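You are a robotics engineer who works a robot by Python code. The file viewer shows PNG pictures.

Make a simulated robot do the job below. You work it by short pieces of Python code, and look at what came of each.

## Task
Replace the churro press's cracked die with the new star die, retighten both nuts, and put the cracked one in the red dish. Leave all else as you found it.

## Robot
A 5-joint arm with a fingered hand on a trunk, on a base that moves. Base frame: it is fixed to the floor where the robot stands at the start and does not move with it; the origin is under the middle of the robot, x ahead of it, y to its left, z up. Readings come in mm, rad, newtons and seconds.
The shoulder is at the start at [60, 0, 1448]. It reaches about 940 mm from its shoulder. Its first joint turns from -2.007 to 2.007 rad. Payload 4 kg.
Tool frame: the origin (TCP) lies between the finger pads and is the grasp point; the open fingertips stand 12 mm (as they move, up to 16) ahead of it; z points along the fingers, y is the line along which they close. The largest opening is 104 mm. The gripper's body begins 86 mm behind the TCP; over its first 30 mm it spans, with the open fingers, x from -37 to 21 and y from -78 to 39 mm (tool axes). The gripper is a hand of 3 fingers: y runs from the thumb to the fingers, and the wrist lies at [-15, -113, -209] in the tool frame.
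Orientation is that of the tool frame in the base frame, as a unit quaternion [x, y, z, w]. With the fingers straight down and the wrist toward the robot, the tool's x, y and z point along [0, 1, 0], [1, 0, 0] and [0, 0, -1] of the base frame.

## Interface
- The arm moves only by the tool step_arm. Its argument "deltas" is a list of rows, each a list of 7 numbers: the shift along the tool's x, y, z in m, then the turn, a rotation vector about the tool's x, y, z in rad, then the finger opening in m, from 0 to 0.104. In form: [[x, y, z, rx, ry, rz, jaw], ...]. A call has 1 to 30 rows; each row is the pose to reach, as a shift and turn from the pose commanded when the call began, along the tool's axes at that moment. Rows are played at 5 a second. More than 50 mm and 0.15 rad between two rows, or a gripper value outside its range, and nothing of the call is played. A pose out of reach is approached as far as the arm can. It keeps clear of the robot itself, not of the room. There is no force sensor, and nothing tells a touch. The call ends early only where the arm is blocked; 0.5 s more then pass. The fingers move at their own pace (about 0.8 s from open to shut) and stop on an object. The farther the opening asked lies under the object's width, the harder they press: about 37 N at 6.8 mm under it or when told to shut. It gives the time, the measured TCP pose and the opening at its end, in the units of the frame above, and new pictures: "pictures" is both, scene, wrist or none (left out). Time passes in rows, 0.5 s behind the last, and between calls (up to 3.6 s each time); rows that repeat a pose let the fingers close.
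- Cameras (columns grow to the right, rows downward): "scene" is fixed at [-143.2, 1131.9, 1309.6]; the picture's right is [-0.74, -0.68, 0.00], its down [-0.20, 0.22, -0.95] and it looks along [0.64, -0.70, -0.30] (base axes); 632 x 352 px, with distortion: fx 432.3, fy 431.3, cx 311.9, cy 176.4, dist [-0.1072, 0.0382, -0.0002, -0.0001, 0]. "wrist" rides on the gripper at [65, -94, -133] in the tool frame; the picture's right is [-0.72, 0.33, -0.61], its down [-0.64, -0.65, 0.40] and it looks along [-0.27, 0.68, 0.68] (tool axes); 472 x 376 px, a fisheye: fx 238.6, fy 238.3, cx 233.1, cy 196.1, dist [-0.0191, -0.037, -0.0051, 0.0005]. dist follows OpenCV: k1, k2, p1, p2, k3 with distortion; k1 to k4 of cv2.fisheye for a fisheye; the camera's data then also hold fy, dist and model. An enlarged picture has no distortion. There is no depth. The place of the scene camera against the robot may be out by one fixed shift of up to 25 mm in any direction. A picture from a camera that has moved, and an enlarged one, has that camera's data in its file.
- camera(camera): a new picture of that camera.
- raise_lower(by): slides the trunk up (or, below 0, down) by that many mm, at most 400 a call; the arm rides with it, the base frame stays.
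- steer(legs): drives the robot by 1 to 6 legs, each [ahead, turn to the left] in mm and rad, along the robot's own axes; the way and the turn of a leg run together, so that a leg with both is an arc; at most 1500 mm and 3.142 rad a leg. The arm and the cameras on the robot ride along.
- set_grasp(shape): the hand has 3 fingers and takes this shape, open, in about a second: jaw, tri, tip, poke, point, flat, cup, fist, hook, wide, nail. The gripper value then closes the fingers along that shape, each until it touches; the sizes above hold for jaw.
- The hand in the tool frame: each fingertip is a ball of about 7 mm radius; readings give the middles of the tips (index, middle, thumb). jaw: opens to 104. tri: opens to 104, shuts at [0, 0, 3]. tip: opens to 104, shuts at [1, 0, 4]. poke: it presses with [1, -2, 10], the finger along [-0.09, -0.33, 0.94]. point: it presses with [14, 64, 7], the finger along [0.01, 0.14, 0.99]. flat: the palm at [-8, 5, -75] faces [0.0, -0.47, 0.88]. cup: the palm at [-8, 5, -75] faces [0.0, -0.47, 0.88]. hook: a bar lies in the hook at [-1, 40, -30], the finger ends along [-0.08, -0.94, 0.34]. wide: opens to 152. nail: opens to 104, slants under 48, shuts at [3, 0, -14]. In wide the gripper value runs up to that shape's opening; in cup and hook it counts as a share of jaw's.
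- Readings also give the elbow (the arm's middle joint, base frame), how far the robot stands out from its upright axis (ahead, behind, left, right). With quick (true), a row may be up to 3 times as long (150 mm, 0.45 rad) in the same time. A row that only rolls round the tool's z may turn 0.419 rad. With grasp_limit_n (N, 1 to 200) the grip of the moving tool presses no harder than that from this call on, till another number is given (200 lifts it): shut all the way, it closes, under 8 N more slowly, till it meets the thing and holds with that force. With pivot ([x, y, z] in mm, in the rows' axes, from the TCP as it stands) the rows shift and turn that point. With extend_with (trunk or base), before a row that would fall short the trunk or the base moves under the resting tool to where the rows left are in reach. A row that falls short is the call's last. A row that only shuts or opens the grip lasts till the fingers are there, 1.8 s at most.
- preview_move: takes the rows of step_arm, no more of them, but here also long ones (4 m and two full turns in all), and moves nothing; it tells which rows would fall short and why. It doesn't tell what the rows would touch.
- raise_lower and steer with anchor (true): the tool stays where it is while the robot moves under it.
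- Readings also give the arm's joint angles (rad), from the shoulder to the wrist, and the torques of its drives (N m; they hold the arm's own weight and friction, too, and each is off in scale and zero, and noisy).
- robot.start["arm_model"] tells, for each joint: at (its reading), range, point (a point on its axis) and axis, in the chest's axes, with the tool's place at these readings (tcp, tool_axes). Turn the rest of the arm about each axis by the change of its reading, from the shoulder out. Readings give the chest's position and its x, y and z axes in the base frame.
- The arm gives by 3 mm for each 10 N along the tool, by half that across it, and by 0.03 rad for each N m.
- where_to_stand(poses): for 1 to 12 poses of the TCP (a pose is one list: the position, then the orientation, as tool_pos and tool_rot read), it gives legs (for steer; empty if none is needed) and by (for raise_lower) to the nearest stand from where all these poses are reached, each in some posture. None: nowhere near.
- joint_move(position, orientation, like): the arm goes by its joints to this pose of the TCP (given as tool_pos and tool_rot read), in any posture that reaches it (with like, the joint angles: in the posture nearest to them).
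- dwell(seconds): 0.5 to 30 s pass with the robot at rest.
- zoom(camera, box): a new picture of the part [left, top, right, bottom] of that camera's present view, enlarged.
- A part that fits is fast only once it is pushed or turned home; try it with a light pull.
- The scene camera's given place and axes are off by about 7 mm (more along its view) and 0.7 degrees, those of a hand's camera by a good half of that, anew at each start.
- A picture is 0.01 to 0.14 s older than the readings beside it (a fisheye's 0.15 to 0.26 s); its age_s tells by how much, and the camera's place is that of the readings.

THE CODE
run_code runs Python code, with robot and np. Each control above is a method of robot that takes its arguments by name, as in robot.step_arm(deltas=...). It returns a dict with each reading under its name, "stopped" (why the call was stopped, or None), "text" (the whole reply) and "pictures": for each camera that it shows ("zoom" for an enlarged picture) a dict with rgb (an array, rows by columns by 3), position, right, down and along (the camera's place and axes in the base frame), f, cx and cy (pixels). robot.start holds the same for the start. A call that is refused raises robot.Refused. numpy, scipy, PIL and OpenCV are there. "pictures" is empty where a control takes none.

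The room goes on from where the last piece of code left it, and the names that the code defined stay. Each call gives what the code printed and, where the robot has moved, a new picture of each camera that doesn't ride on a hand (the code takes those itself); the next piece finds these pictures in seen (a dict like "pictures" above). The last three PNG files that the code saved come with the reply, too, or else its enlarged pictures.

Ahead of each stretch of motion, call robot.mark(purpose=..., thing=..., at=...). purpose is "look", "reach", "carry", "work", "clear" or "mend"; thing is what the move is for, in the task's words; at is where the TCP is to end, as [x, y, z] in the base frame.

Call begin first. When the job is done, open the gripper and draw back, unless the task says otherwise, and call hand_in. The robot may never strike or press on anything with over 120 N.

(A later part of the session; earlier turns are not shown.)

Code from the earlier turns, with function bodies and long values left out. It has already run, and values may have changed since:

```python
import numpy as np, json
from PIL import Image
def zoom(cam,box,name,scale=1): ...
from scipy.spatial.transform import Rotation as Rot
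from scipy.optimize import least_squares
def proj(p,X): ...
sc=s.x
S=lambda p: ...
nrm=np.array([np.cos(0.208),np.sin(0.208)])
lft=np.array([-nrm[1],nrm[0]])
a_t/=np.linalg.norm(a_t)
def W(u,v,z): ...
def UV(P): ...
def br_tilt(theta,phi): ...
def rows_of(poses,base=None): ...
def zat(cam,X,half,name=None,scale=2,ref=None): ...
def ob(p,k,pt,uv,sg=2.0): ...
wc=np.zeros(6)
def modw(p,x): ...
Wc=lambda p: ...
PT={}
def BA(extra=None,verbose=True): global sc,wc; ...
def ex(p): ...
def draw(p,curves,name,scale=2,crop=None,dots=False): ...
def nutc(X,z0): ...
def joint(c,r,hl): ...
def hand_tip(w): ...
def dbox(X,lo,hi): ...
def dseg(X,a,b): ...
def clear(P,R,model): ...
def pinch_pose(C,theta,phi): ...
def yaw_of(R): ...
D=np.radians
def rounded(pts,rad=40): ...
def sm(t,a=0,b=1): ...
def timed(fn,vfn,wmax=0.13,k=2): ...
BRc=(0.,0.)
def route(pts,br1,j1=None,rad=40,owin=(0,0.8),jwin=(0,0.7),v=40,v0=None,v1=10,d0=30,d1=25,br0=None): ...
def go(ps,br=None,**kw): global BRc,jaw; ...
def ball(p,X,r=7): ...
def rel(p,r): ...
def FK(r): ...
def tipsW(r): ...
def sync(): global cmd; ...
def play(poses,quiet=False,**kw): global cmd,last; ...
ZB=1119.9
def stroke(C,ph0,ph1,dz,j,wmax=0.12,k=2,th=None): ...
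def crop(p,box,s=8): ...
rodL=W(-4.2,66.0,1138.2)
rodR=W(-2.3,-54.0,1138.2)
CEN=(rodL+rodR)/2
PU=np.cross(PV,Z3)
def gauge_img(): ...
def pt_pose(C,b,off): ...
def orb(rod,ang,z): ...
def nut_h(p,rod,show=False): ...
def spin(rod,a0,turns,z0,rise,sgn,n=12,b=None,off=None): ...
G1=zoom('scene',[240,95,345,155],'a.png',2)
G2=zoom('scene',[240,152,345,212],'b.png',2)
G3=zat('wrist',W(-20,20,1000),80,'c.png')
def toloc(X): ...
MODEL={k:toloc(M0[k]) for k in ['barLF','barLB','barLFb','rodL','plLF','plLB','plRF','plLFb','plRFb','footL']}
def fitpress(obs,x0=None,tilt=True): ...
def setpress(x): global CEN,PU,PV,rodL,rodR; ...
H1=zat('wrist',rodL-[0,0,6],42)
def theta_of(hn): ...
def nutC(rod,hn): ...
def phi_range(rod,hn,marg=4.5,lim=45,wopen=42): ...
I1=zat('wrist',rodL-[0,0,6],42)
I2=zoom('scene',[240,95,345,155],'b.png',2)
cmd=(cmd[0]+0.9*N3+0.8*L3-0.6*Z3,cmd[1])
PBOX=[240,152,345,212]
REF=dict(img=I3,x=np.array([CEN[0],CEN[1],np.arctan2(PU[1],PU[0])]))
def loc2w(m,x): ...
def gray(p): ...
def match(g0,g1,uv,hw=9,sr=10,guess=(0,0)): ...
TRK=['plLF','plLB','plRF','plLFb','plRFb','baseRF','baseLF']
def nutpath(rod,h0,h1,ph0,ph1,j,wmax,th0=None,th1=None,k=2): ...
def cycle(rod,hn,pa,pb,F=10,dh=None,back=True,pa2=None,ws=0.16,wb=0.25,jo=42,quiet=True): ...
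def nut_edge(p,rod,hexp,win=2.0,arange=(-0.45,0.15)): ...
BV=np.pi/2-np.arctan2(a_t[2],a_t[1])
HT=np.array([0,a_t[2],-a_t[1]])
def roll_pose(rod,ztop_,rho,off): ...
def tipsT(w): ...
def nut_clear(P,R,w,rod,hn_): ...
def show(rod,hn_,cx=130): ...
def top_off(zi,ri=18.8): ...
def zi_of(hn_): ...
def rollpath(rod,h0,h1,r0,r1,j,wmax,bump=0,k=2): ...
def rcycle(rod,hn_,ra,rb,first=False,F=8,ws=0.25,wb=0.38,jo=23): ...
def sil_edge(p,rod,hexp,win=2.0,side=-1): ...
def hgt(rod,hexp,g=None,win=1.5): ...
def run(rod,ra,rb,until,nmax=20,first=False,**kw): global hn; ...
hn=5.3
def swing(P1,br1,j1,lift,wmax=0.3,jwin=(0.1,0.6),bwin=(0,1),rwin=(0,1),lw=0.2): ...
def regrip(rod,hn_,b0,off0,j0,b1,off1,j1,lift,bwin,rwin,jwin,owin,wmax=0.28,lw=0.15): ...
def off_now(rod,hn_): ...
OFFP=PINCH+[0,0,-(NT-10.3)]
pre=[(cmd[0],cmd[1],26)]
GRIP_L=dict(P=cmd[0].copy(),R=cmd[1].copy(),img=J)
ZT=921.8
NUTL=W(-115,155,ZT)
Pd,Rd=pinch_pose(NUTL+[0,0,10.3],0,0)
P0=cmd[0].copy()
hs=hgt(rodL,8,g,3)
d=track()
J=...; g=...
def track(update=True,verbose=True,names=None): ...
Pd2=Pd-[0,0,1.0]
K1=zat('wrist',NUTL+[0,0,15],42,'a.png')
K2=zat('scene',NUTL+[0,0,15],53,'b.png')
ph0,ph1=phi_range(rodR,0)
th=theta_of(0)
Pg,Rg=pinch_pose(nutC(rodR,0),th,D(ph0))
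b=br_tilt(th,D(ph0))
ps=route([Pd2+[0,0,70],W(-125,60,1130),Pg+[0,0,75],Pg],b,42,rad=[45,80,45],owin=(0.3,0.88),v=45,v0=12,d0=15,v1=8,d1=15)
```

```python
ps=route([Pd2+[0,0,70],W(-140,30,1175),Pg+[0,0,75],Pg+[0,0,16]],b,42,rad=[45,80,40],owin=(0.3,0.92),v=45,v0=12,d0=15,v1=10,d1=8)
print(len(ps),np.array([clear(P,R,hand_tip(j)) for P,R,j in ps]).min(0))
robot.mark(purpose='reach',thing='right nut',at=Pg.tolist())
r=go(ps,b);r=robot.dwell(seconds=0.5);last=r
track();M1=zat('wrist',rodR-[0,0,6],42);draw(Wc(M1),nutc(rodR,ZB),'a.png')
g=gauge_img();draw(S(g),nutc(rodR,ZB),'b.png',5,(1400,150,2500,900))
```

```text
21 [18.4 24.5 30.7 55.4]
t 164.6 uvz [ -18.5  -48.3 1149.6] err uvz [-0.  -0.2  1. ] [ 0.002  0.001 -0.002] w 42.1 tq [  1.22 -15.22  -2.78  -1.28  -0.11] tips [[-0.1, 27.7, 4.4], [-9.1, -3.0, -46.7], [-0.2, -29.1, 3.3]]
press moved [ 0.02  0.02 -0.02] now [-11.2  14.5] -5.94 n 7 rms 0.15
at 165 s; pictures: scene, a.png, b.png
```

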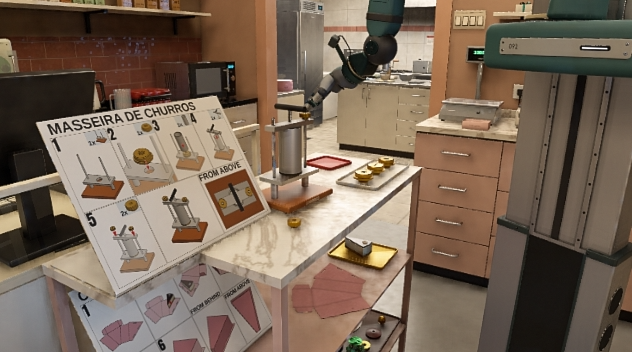

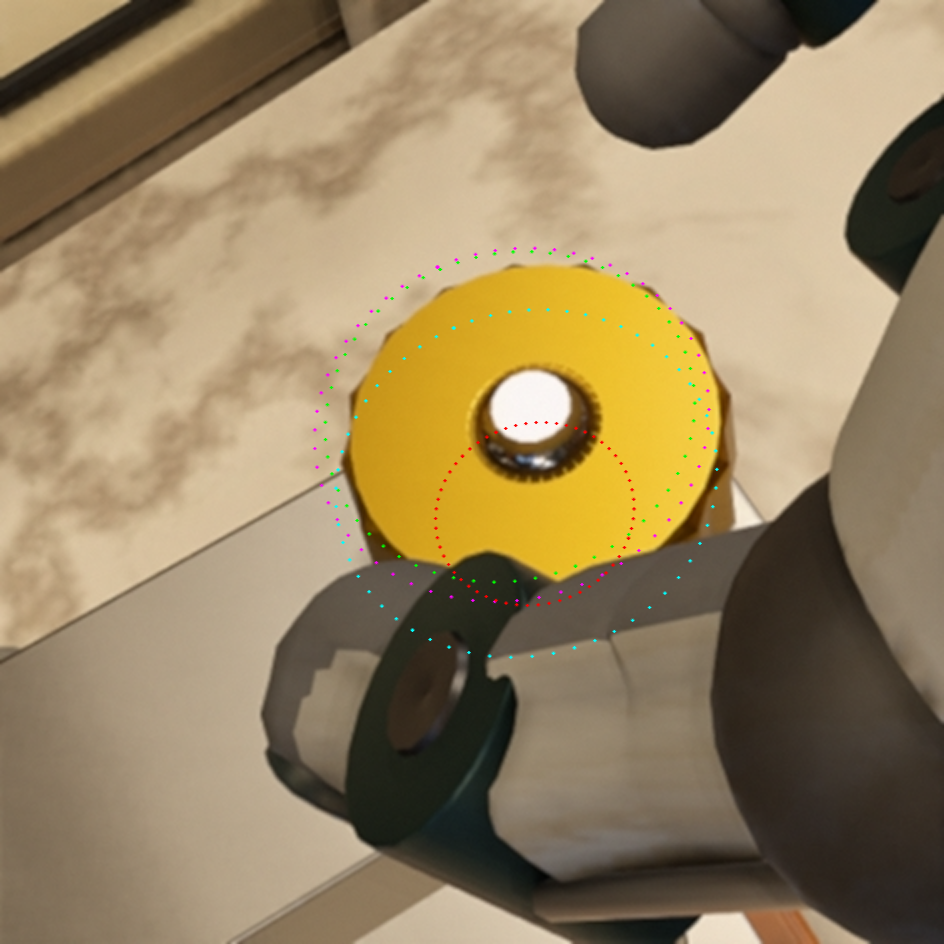

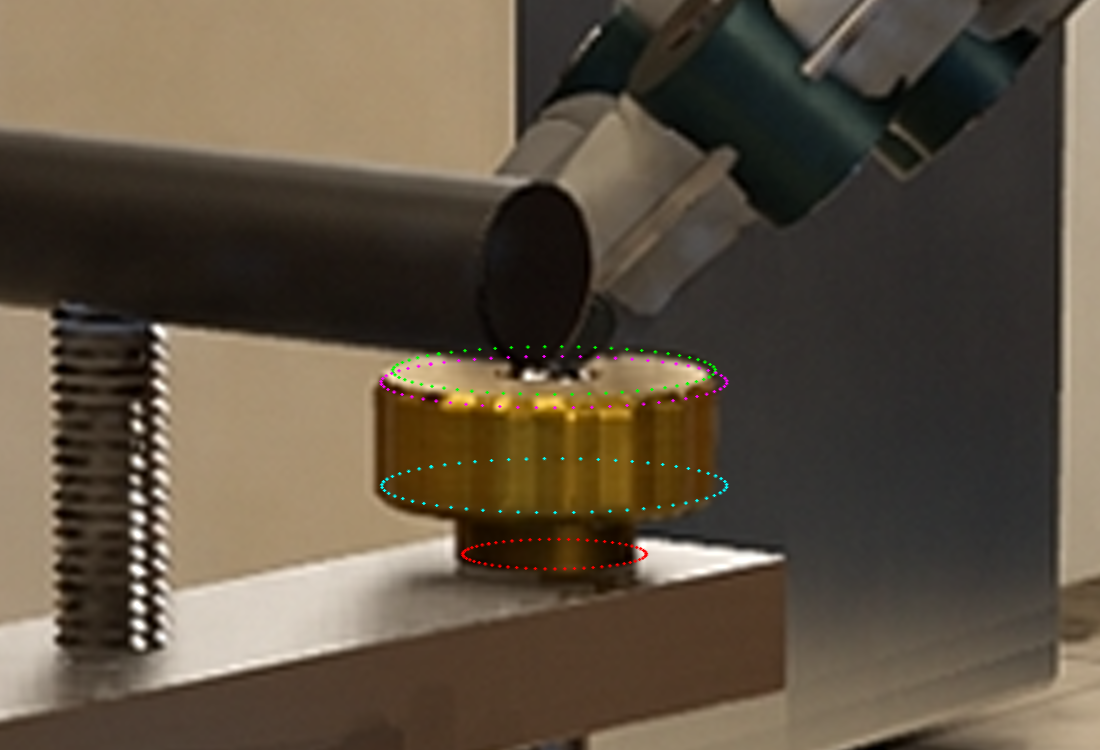

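```python
JL=GRIP_L['img']
for nm,uv in [('rodL2',(547,434)),('barLB2',(327,323)),('plLB2',(134,611))]: ob(I1,'W',nm,uv,3)
for nm,uv in [('barLF2',(125,495)),('barLB2',(342,246)),('barLFb2',(44,531))]: ob(JL,'W',nm,uv,5)
ob(M1,'W','rodR2',(531,406),3)
for nm,uv in [('plLF2',(412,233)),('plLB2',(567,109)),('plRF2',(720,597)),('footL2',(530,194)),('footR2',(749,457))]: ob(G3,'W',nm,uv,3)
for nm,uv in [('barLF2',(221,467)),('rodL2',(589,408)),('barLFb2',(118,538))]: ob(H1,'W',nm,uv,3)
for n,uv in [('barLF2',(421,372)),('barLB2',(310,358)),('barLFb2',(421,433)),('rodL2',(407,268))]: ob(G1,'S',n,uv,2)
ob(G1,'S','rodR2',(778,200),3)
for n,uv in [('plLF2',(504,348)),('plLB2',(248,291)),('plRF2',(942,193)),('footL2',(420,302)),('footR2',(779,179))]: ob(G2,'S',n,uv,2)
ob(K1,'W','nutT',(500,428),3);ob(K2,'S','nutT',(624,352),2)
def ex2(p):
    e=ex(p)
    for n in ('barLF','barLB','barLFb','rodL','plLF','plLB','plRF','footL'): e.append((p[n][2]-p[n+'2'][2])/0.2)
    e+=list((p['rodL2'][:2]-p['footL2'][:2])/.6)+list((p['rodR2'][:2]-p['footR2'][:2])/.6)+[(p['rodR2'][2]-p['rodL2'][2])/.2,(p['footR2'][2]-p['footL2'][2])/.4]
    return e
sc_old,wc_old=sc.copy(),wc.copy()
BA(ex2)
print(UV(rodL),UV(rodR),np.linalg.norm(PT['rodL2']-PT['rodR2']))
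```

```text
sc [  0.481   3.457 -14.222  -0.01   -0.005   0.009] wc [-2.58  -0.09  -3.008 -0.    -0.003  0.001] rms 0.680250922743892
barLB [   9.3   80.7 1119.9] [0.6 0.5 0.5]
barLB2 [  10.2   87.1 1120. ] [0.6 0.6 0.5]
barLF [ -19.9   80.1 1120. ] [0.5 0.5 0.4]
barLF2 [ -19.1   90.3 1120.1] [0.6 0.5 0.5]
barLFb [ -20.1   80.3 1108.5] [0.5 0.5 0.4]
barLFb2 [ -18.8   90.4 1108.5] [0.6 0.5 0.5]
board [-28.6 122.7 926.3] [1.  0.9 1.1]
boardL [-36.1 541.9 927.2] [3.2 1.3 1.8]
footL [ -4.5  66.8 992.8] [0.6 0.6 0.6]
footL2 [ -5.6  75.9 992.9] [0.7 0.7 0.6]
footR2 [-17.6 -44.1 992.8] [0.8 0.8 0.6]
nutT [-115.5  156.8  937.3] [1.  0.8 0.9]
plLB [ 28.8  82.8 992.8] [0.9 0.8 0.6]
plLB2 [ 30.1  87.6 992.8] [0.8 0.7 0.6]
plLF [-40.   80.9 992.9] [0.7 0.6 0.5]
plLF2 [-39.1  93.8 993. ] [0.9 0.9 0.6]
plLFb [-39.6  80.9 983.2] [0.8 0.8 0.7]
plRF [-37.7 -67.4 992.8] [0.9 0.9 0.6]
plRF2 [-54.6 -52.7 992.8] [1.1 1.1 0.6]
plRFb [-37.5 -67.7 982.9] [1.  1.  0.8]
rodL [  -5.    66.7 1138.2] [0.5 0.5 0.4]
rodL2 [  -6.    76.  1138.2] [0.6 0.5 0.4]
rodR2 [ -18.1  -44.3 1138.1] [0.8 0.7 0.5]
slot [-108.2 -299.   953.1] [1.5 1.8 1. ]
star [-109.9 -209.3  953.1] [1.2 1.4 1. ]
tabLF [-218.   353.2  921. ] [1.9 1.6 1.3]
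tabRB [ 192.8 -453.9  921. ] [3.3 3.5 1.3]
[('W', 'barLFb', array([-3.1,  1.6])), ('W', 'star', array([ 1. , -6.9])), ('W', 'slot', array([ 7.8, -3.7])), ('S', 'tip', array([-2.8,  5.2])), ('S', 'tip', array([-3.3, -6.4])), ('S', 'tip', array([-2.9,  3.1])), ('S', 'tip', array([-2.4, -5.5])), ('S', 'tip', array([ 0.6, -3.4])), ('S', 'tip', array([ 0.3, -3.5])), ('W', 'barLB2', array([3.6, 0.2])), ('W', 'plLB2', array([ 0.3, -3.3]))]
[  -4.969   74.2   1138.2  ] [ -17.389  -45.155 1138.2  ] 120.93252883279749
at 165 s; pictures: none, as the robot has not moved
```

```python
setpress([*(W(-11.8,15.4,0)[:2]),0.208+D(-5.85)]);REF['x']=np.array([CEN[0],CEN[1],np.arctan2(PU[1],PU[0])])
ZB=1120.0
HL0=sil_edge(I2,rodL,0.8)[0]-0.8;HR0=sil_edge(g,rodR,0)[0];print(HL0,HR0,UV(rodL),UV(rodR));track()
hn=0
Pg,Rg=pinch_pose(nutC(rodR,0)+[0,0,0.2],th,D(ph0))
P0=cmd[0]
ps=[(P0+(Pg-P0)*s,Rg,42) for s in (0.3,0.7,0.93,1)]
r=go(ps+[(Pg,Rg,18)],b,grasp_limit_n=200)
st=nutpath(rodR,0.2,0.45,ph0,ph1,18,0.12,th)
robot.mark(purpose='work',thing='right nut',at=st[-1][0].tolist())
r=go(st,br_tilt(th,D(ph1)))
track();g,J=show(rodR,0,290);print(hgt(rodR,0.3,g))
```

```text
5.0200000000000005 4.98 [  -5.685   75.088 1138.2  ] [ -17.915  -44.288 1138.2  ]
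press moved [-0.08  0.12  0.01] now [-11.9  15.5] -5.84 n 7 rms 0.17
t 167.1 uvz [ -20.7  -48.5 1131.7] err uvz [-1.7 -1.3 -1.2] [ 0.002  0.004 -0.004] w 22.5 tq [ -0.06 -17.49  -4.22  -2.06   0.08] tips [[0.0, 17.1, 3.2], [-7.8, -3.0, -53.4], [-1.6, -16.5, 1.5]]
t 171.0 uvz [ -12.8  -42.  1136.7] err uvz [4.  0.2 2.7] [-0.001 -0.011  0.001] w 20.0 tq [ -0.37 -11.45   1.45   1.99   0.27] tips [[-0.1, 16.8, 3.7], [-8.9, -1.6, -58.5], [-7.8, -9.9, -0.8]]
press moved [-0.18 -0.17 -0.14] now [-12.1  15.4] -5.99 n 7 rms 0.14
0.28
at 171 s; pictures: scene, b.png, a.png
```

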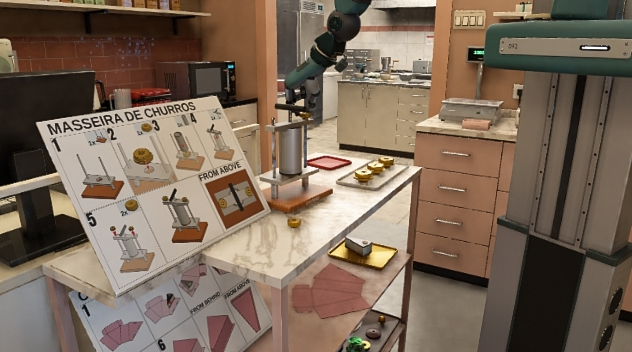

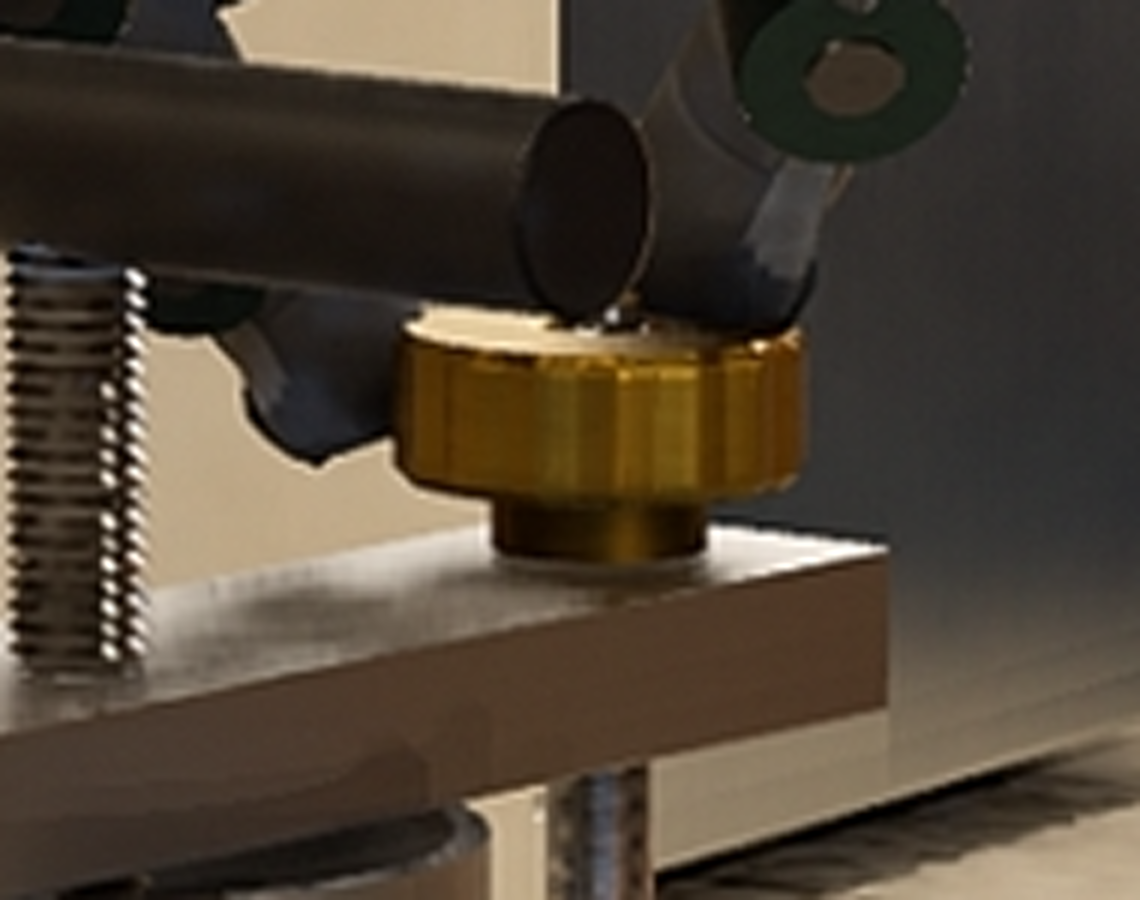

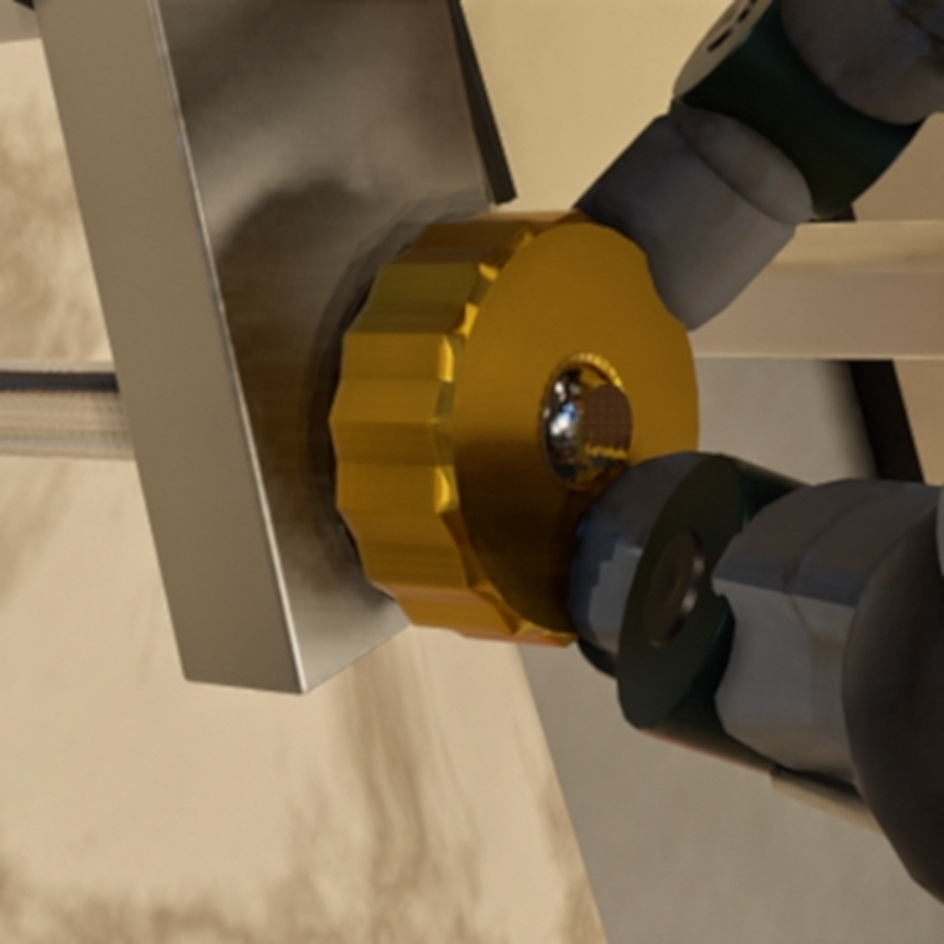

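```python
hn=0.28;RA_R,RB_R=166,-29
def zi_of(hn_): return max(-12.0,-(7.6+hn_))
def top_off(zi,ri=18.8):
    dy=(-zi+4.7-1.8)/0.602
    it=np.array([0.6,max(dy/2+0.3,10.3),4.4]);return it-ri*HT+zi*a_t-np.array([0.3,0,0])
ps=regrip(rodR,hn,BRc,off_now(rodR,hn),42,(BV,D(RA_R)),top_off(zi_of(hn)),24,8,(0.12,0.7),(0.08,0.97),(0.35,0.85),(0.12,0.7),wmax=0.3,lw=0.12)
for P,R,j in ps: print(UV(P).round(),round(j),round(yaw_of(R)),clear(P,R,hand_tip(j)),nut_clear(P,R,j,rodR,hn))
pre=[(cmd[0],cmd[1],42)]
st=rollpath(rodR,hn,hn+0.68,RA_R,RB_R,0,0.25);print(np.array([clear(P,R,hand_tip(7)) for P,R,j in st]).min(0))
bk=rollpath(rodR,hn+.68,hn+0.68,RB_R,RA_R,23,0.4,bump=2.5);print(np.array([clear(P,R,hand_tip(23)) for P,R,j in bk]).T)
print(robot.preview_move(deltas=rows_of(pre+ps))['text'])
```

```text
[ -17.  -42. 1137.] 42 31 [  7.4   6.1  24.3 143.8] 4.3
[ -17.  -42. 1142.] 42 26 [ 12.5  13.2  31.2 147.7] 5.0
[ -16.  -42. 1143.] 42 12 [ 15.6  27.7  44.7 158.8] 4.7
[ -15.  -43. 1144.] 42 -1 [ 16.6  41.1  50.4 172.6] 5.3
[ -14.  -45. 1145.] 42 -15 [ 15.4  36.6  44.4 183.3] 7.0
[ -13.  -48. 1145.] 42 -28 [ 11.9  33.5  39.4 187.9] 8.9
[ -13.  -51. 1146.] 40 -43 [  7.3  32.1  36.6 185. ] 8.3
[ -15.  -54. 1145.] 38 -60 [  6.6  32.1  35.9 183.5] 7.3
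[ -18.  -56. 1145.] 34 -79 [  8.6  33.9  36.7 182.5] 6.4
[ -22.  -57. 1146.] 30 -98 [  8.9  36.7  39.3 182.7] 5.7
[ -26.  -55. 1146.] 26 -116 [  7.2  39.5  42.3 183.5] 4.4
[ -28.  -53. 1146.] 24 -133 [  4.3  41.8  44.6 184.9] 3.6
[ -30.  -49. 1145.] 24 -150 [  5.5  42.9  45.7 186.6] 3.5
[ -31.  -47. 1140.] 24 -161 [  4.   43.5  46.3 186.8] 3.5
[ -31.  -46. 1138.] 24 -164 [  3.1  41.5  46.5 186.4] 3.6
[  0.6  10.2  37.4 122.7]
[[  2.6   4.9   3.5   0.6   3.2   5.    3.9   0.8   1.8   2.9]
 [ 22.4  43.8  43.5  42.3  41.1  40.2  40.9  42.3  43.1  41.5]
 [ 43.9  47.4  46.   44.7  43.1  41.9  42.9  44.6  45.9  46.5]
 [134.6 163.7 170.6 177.8 186.7 184.5 183.4 184.1 186.1 186.6]]
would fall short: row 14, 15, 16 (row 14: the arm can't take that pose from this posture; short by 4.0 mm and 5.882 rad; another posture of the arm reaches the last pose; with extend_with the robot looks for a place from which the rows are in reach)
fingertips at the last pose, as now bent (base frame): [[586.0, 345.0, 1124.0], [561.0, 345.0, 1186.0], [600.0, 359.0, 1144.0]]
at 171 s; pictures: scene
```

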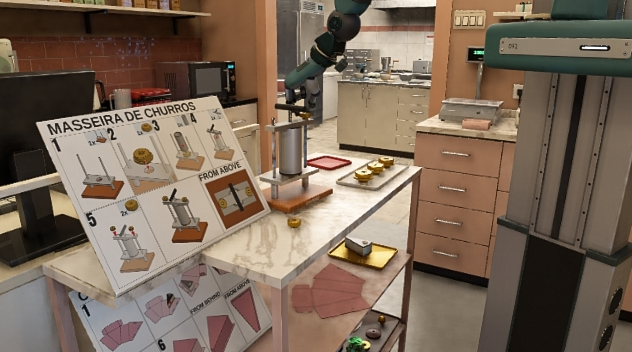

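```python
def rows_of(poses,base=None):
    P0,R0=cmd if base is None else base;out=[];pv=np.zeros(3)
    for P,R,j in poses:
        v=Rot.from_matrix(R0.T@R).as_rotvec();n=np.linalg.norm(v)
        if n>1.5:
            w=v-2*np.pi*v/n
            if np.linalg.norm(w-pv)<np.linalg.norm(v-pv): v=w
        pv=v;out.append([*map(float,R0.T@(P-P0)/1000),*map(float,v),float(j)/1000])
    return out
t=robot.preview_move(deltas=rows_of(pre+ps))['text'];print(t)
if t.startswith('every'):
    robot.mark(purpose='work',thing='right nut',at=ps[-1][0].tolist())
    r=go(pre+ps,(BV,D(RA_R)),quick=True)
    run(rodR,RA_R,RB_R,4.5,nmax=1,first=True,F=8,ws=0.28)
    g,J=show(rodR,hn,290)
```

```text
every row is in reach
fingertips at the last pose, as now bent (base frame): [[586.0, 345.0, 1124.0], [561.0, 345.0, 1186.0], [600.0, 359.0, 1144.0]]
t 175.5 uvz [ -32.7  -46.7 1136. ] err uvz [-1.3 -0.5 -1.7] [ 0.    -0.005  0.002] w 22.3 tq [  1.02 -16.34  -4.71   0.05  -0.04] tips [[0.6, 18.9, 4.3], [-9.3, -4.6, -46.9], [-0.5, -20.1, 2.9]]
0 t 178.9 planned 0.96 seen 0.88 press [ 0.011 -0.035  0.   ] w 0.8 err [ 5.1 -0.1  1.7]
at 179 s; pictures: scene, b.png, a.png
```

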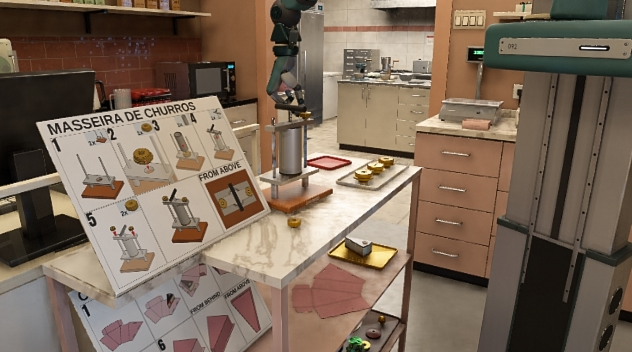

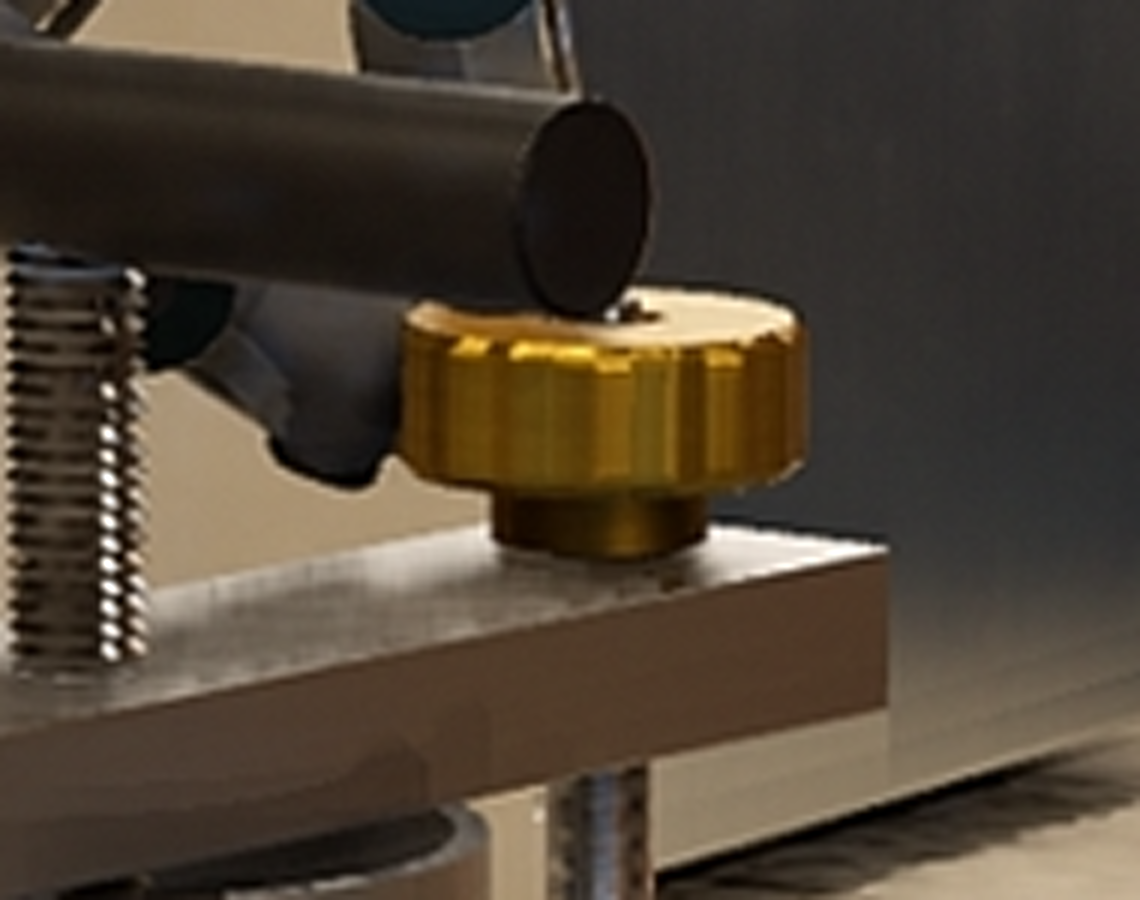

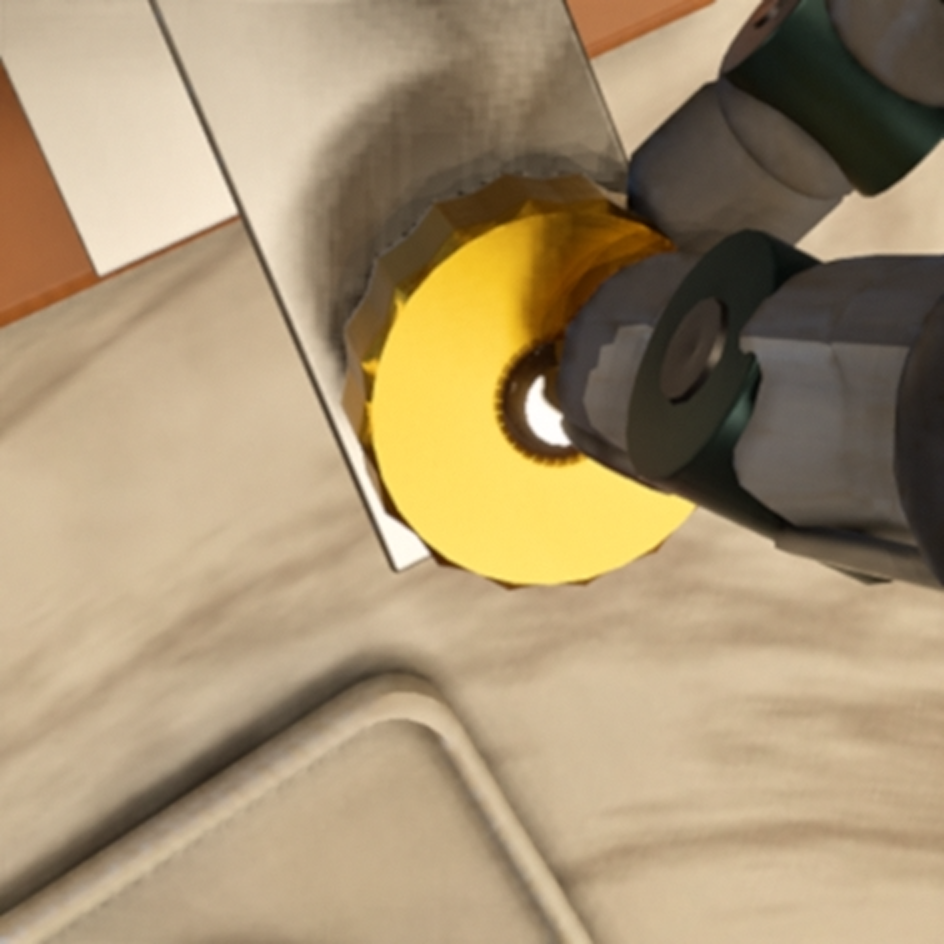

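```python
def zi_of(hn_): return max(-12.0,-(8.6+hn_))
hn=0.9
run(rodR,RA_R,RB_R,5.0,nmax=7,F=8,ws=0.28,wb=0.43)
g,J=show(rodR,hn,290)
```

```text
0 t 186.6 planned 1.58 seen 1.48 press [ 0.013 -0.012 -0.   ] w 4.8 err [4.5 1.3 0.6]
1 t 193.6 planned 2.21 seen 2.15 press [0.006 0.003 0.   ] w 4.9 err [4.1 0.5 1.1]
2 t 201.2 planned 2.85 seen 2.77 press [-0.019  0.015  0.   ] w 4.1 err [4.9 0.7 1.7]
3 t 207.9 planned 3.49 seen 3.39 press [ 0.006 -0.005 -0.   ] w 6.5 err [3.6 0.2 1. ]
4 t 214.6 planned 4.12 seen 4.06 press [-0.013  0.015  0.   ] w 8.4 err [4.1 0.4 1.4]
5 t 221.3 planned 4.77 seen 4.71 press [-0.001 -0.001 -0.   ] w 7.6 err [4.4 0.5 1.8]
6 t 227.7 planned 5.41 seen 5.19 press [ 0.     0.011 -0.   ] w 8.1 err [2.4 2.7 0.6]
at 228 s; pictures: scene, b.png, a.png
```

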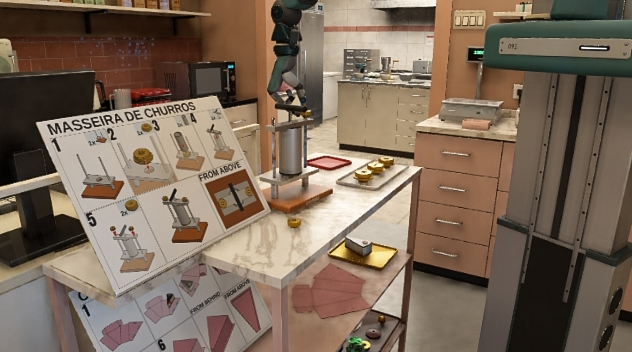

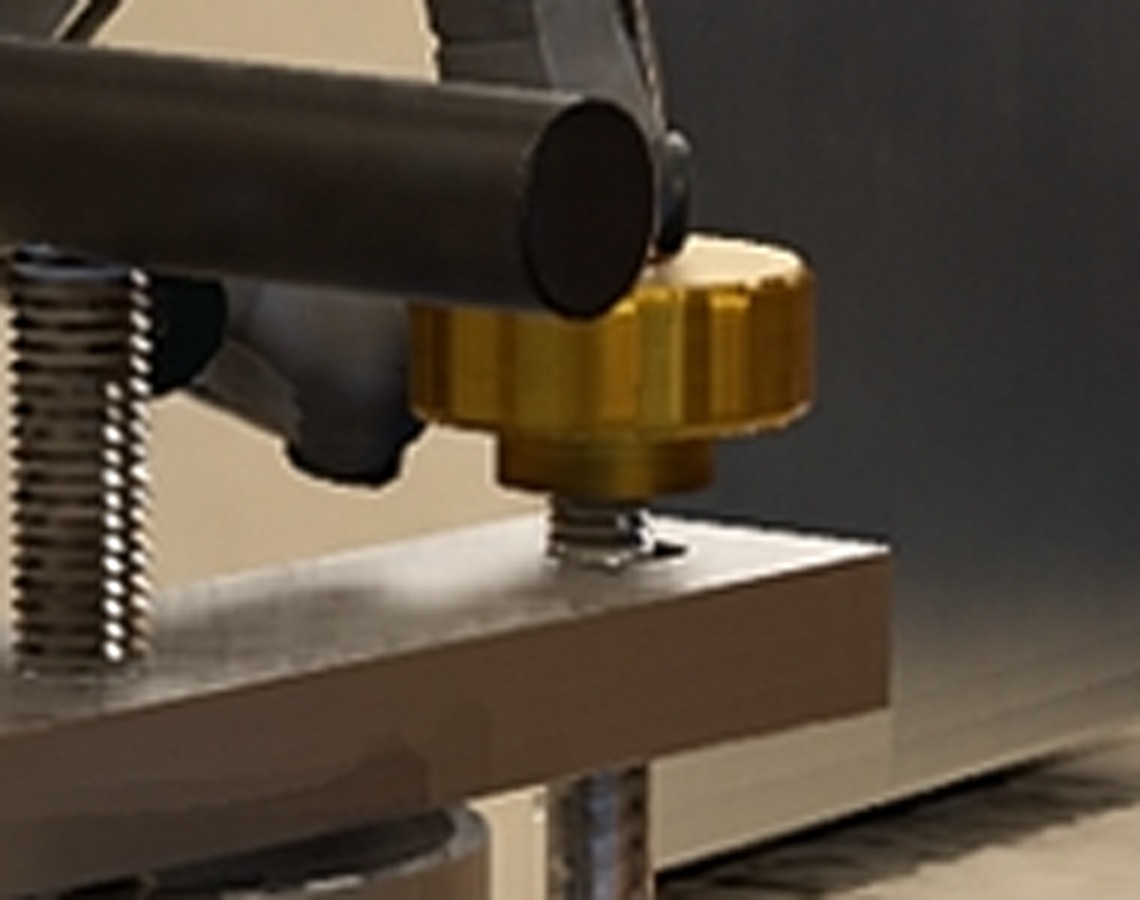

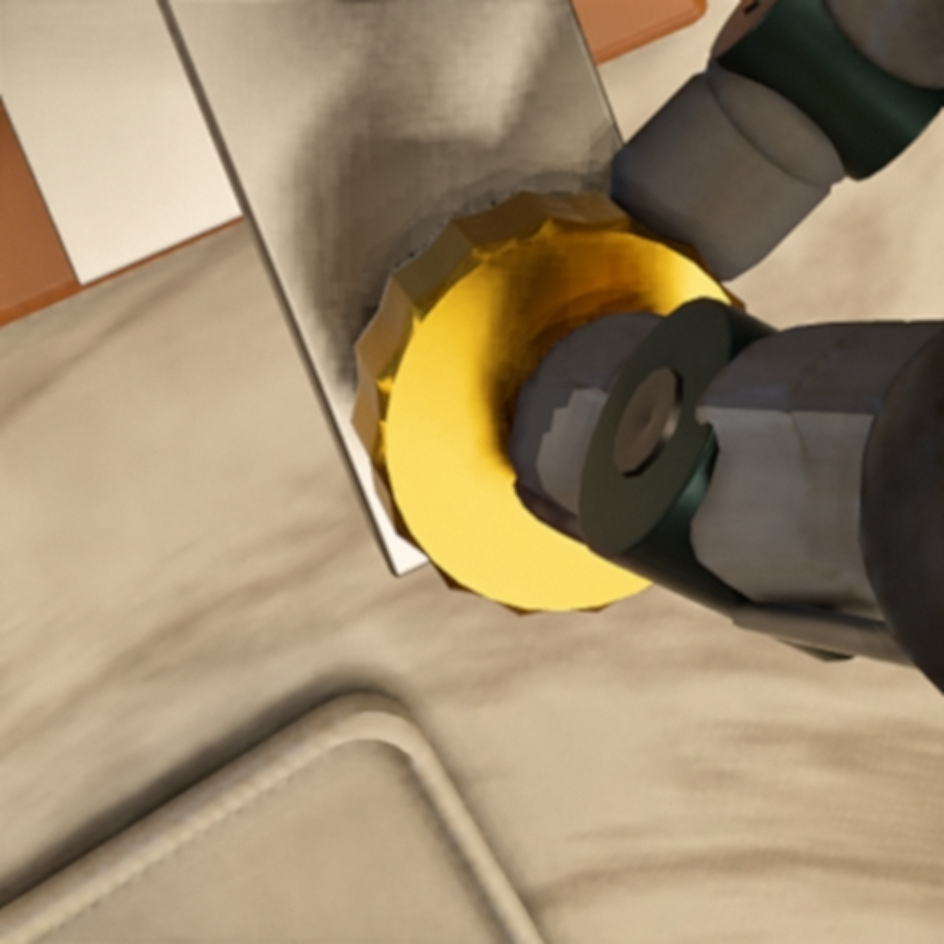

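```python
hn=5.25
ps=regrip(rodR,hn,BRc,off_now(rodR,hn),26,(0,0),OFFP,42,6,(0.05,0.95),(0,0.6),(0.1,0.7),(0.05,0.95),wmax=0.16,lw=0.3)
print([(clear(P,R,hand_tip(j)).min(),nut_clear(P,R,j,rodR,hn)) for P,R,j in ps])
pre=[(cmd[0],cmd[1],26)]
robot.mark(purpose='reach',thing='right nut',at=ps[-1][0].tolist())
r=go(pre+ps+[(ps[-1][0],ps[-1][1],42),(ps[-1][0],ps[-1][1],18)],(0,0),quick=True,grasp_limit_n=12)
JR=zat('wrist',np.r_[rodR[:2],ZB+hn+12],42,'a.png')
GRIP_R=dict(P=cmd[0].copy(),R=cmd[1].copy(),img=JR)
NUTR=W(20,-140,ZT)
Pd,Rd=pinch_pose(NUTR+[0,0,10.3],0,0)
robot.mark(purpose='carry',thing='right nut',at=Pd.tolist())
P0=cmd[0].copy()
r=go([(P0+[0,0,z],cmd[1],18) for z in (1.5,4)])
g=gauge_img();hs=hgt(rodR,8,g,3);print(hs);d=track()
Image.fromarray(crop(g,(290,50,480,200),6)).save('b.png')
```

```text
[(np.float64(1.6), 2.1), (np.float64(4.4), 2.5), (np.float64(8.6), 3.4), (np.float64(10.9), 4.9), (np.float64(13.2), 5.6), (np.float64(15.4), 5.1), (np.float64(17.2), 4.7), (np.float64(15.3), 4.7), (np.float64(12.9), 4.8)]
t 232.0 uvz [ -17.2  -45.5 1139. ] err uvz [-0.5 -1.  -0.2] [ 0.005  0.    -0.004] w 24.5 tq [  0.9  -16.5   -4.08  -0.92  -0.03] tips [[0.7, 17.4, 3.7], [-7.7, -3.5, -51.5], [-0.3, -19.0, 1.9]]
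t 232.8 uvz [ -16.4  -45.7 1143.8] err uvz [ 0.3 -1.2  0.7] [ 0.005 -0.001 -0.004] w 24.0 tq [  0.87 -16.36  -4.3   -0.9   -0.02] tips [[1.3, 18.0, 3.7], [-8.2, -4.4, -58.1], [-1.0, -19.1, 1.8]]
10.14
press moved [-0.02  0.04 -0.01] now [-12.1  15.4] -6.0 n 7 rms 0.14
at 233 s; pictures: scene, a.png, b.png
```

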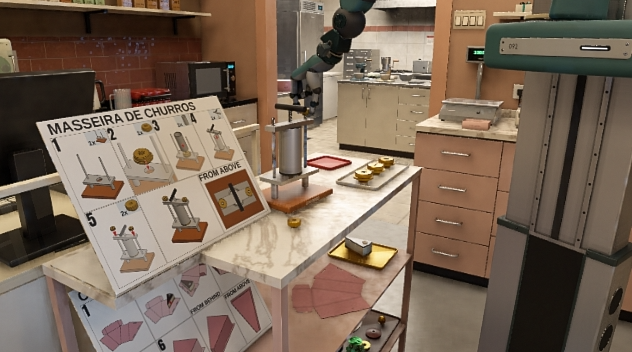

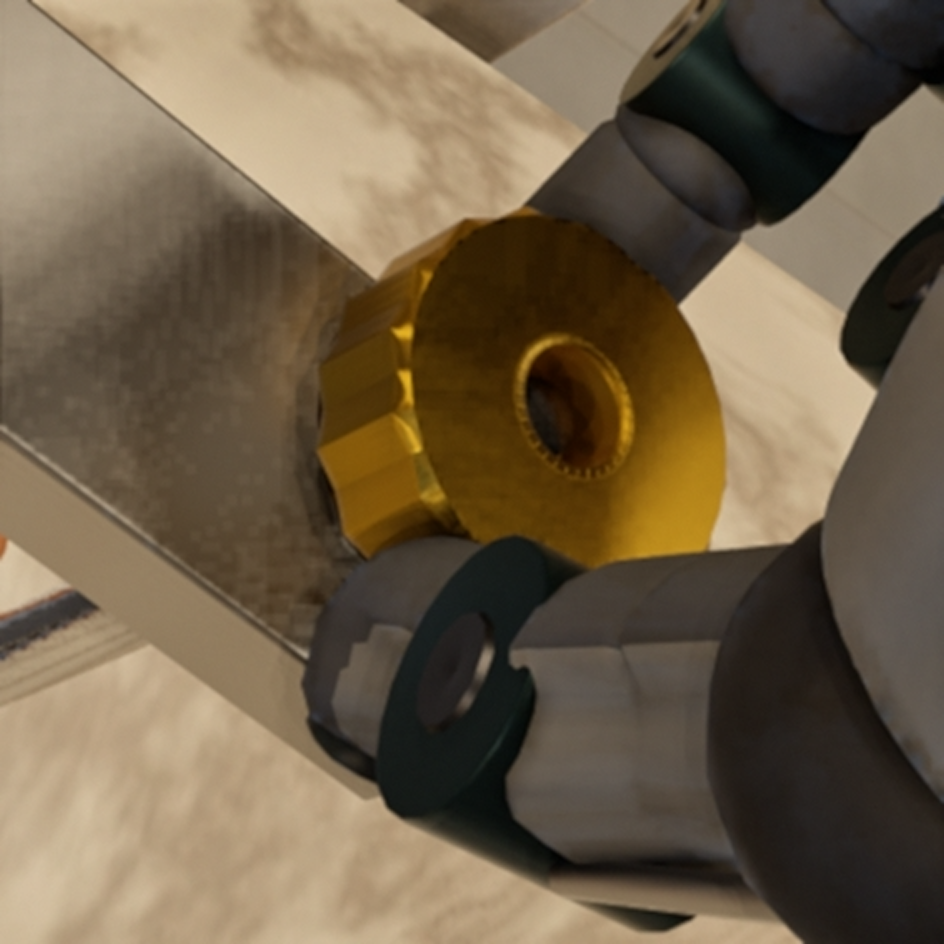

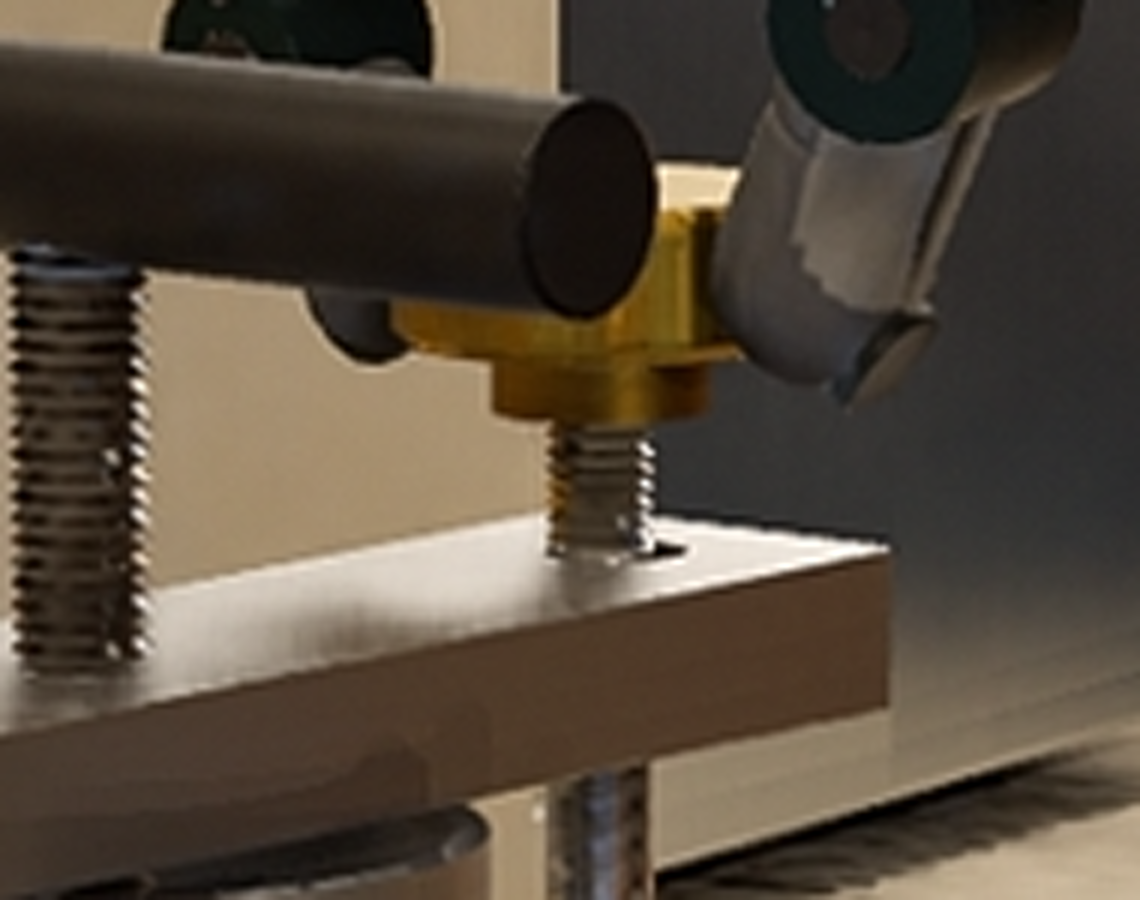

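```python
NUTR=W(-135,-100,ZT)
Pd,Rd=pinch_pose(NUTR+[0,0,10.3],0,0)
Pd2=Pd-[0,0,0.6]
robot.mark(purpose='carry',thing='right nut',at=Pd2.tolist())
ps=route([P0+[0,0,32],np.r_[(P0[:2]*0.2+Pd[:2]*0.8),P0[2]+25],Pd+[0,0,90],Pd2],(0,0),rad=[10,50,50],v=40,v0=5,d0=12,v1=6,d1=10)
print(len(ps),np.array([clear(P,R,hand_tip(j)) for P,R,j in ps]).min(0))
r=go(ps+[(Pd2,Rd,18),(Pd2,Rd,44)],(0,0));PUT_R=(Pd2.copy(),Rd.copy())
K3=zat('wrist',NUTR+[0,0,15],42,'a.png');K4=zat('scene',NUTR+[0,0,15],53,'b.png');track()
N1=zoom('scene',[240,95,345,155],'c.png',2)
```

```text
18 [ 14.5  43.3  49.  176.8]
t 238.0 uvz [-134.7 -100.3  934.3] err uvz [-1.2  0.1 -0.8] [ 0.     0.003 -0.001] w 44.6 tq [  0.97 -16.07  -0.47  -0.85  -0.02] tips [[-0.2, 29.0, 4.4], [-8.9, -3.3, -47.8], [-0.1, -29.4, 3.1]]
press moved [ 0.09 -0.17  0.  ] now [-12.   15.2] -6.0 n 7 rms 0.11
at 238 s; pictures: scene, a.png, b.png, c.png
```

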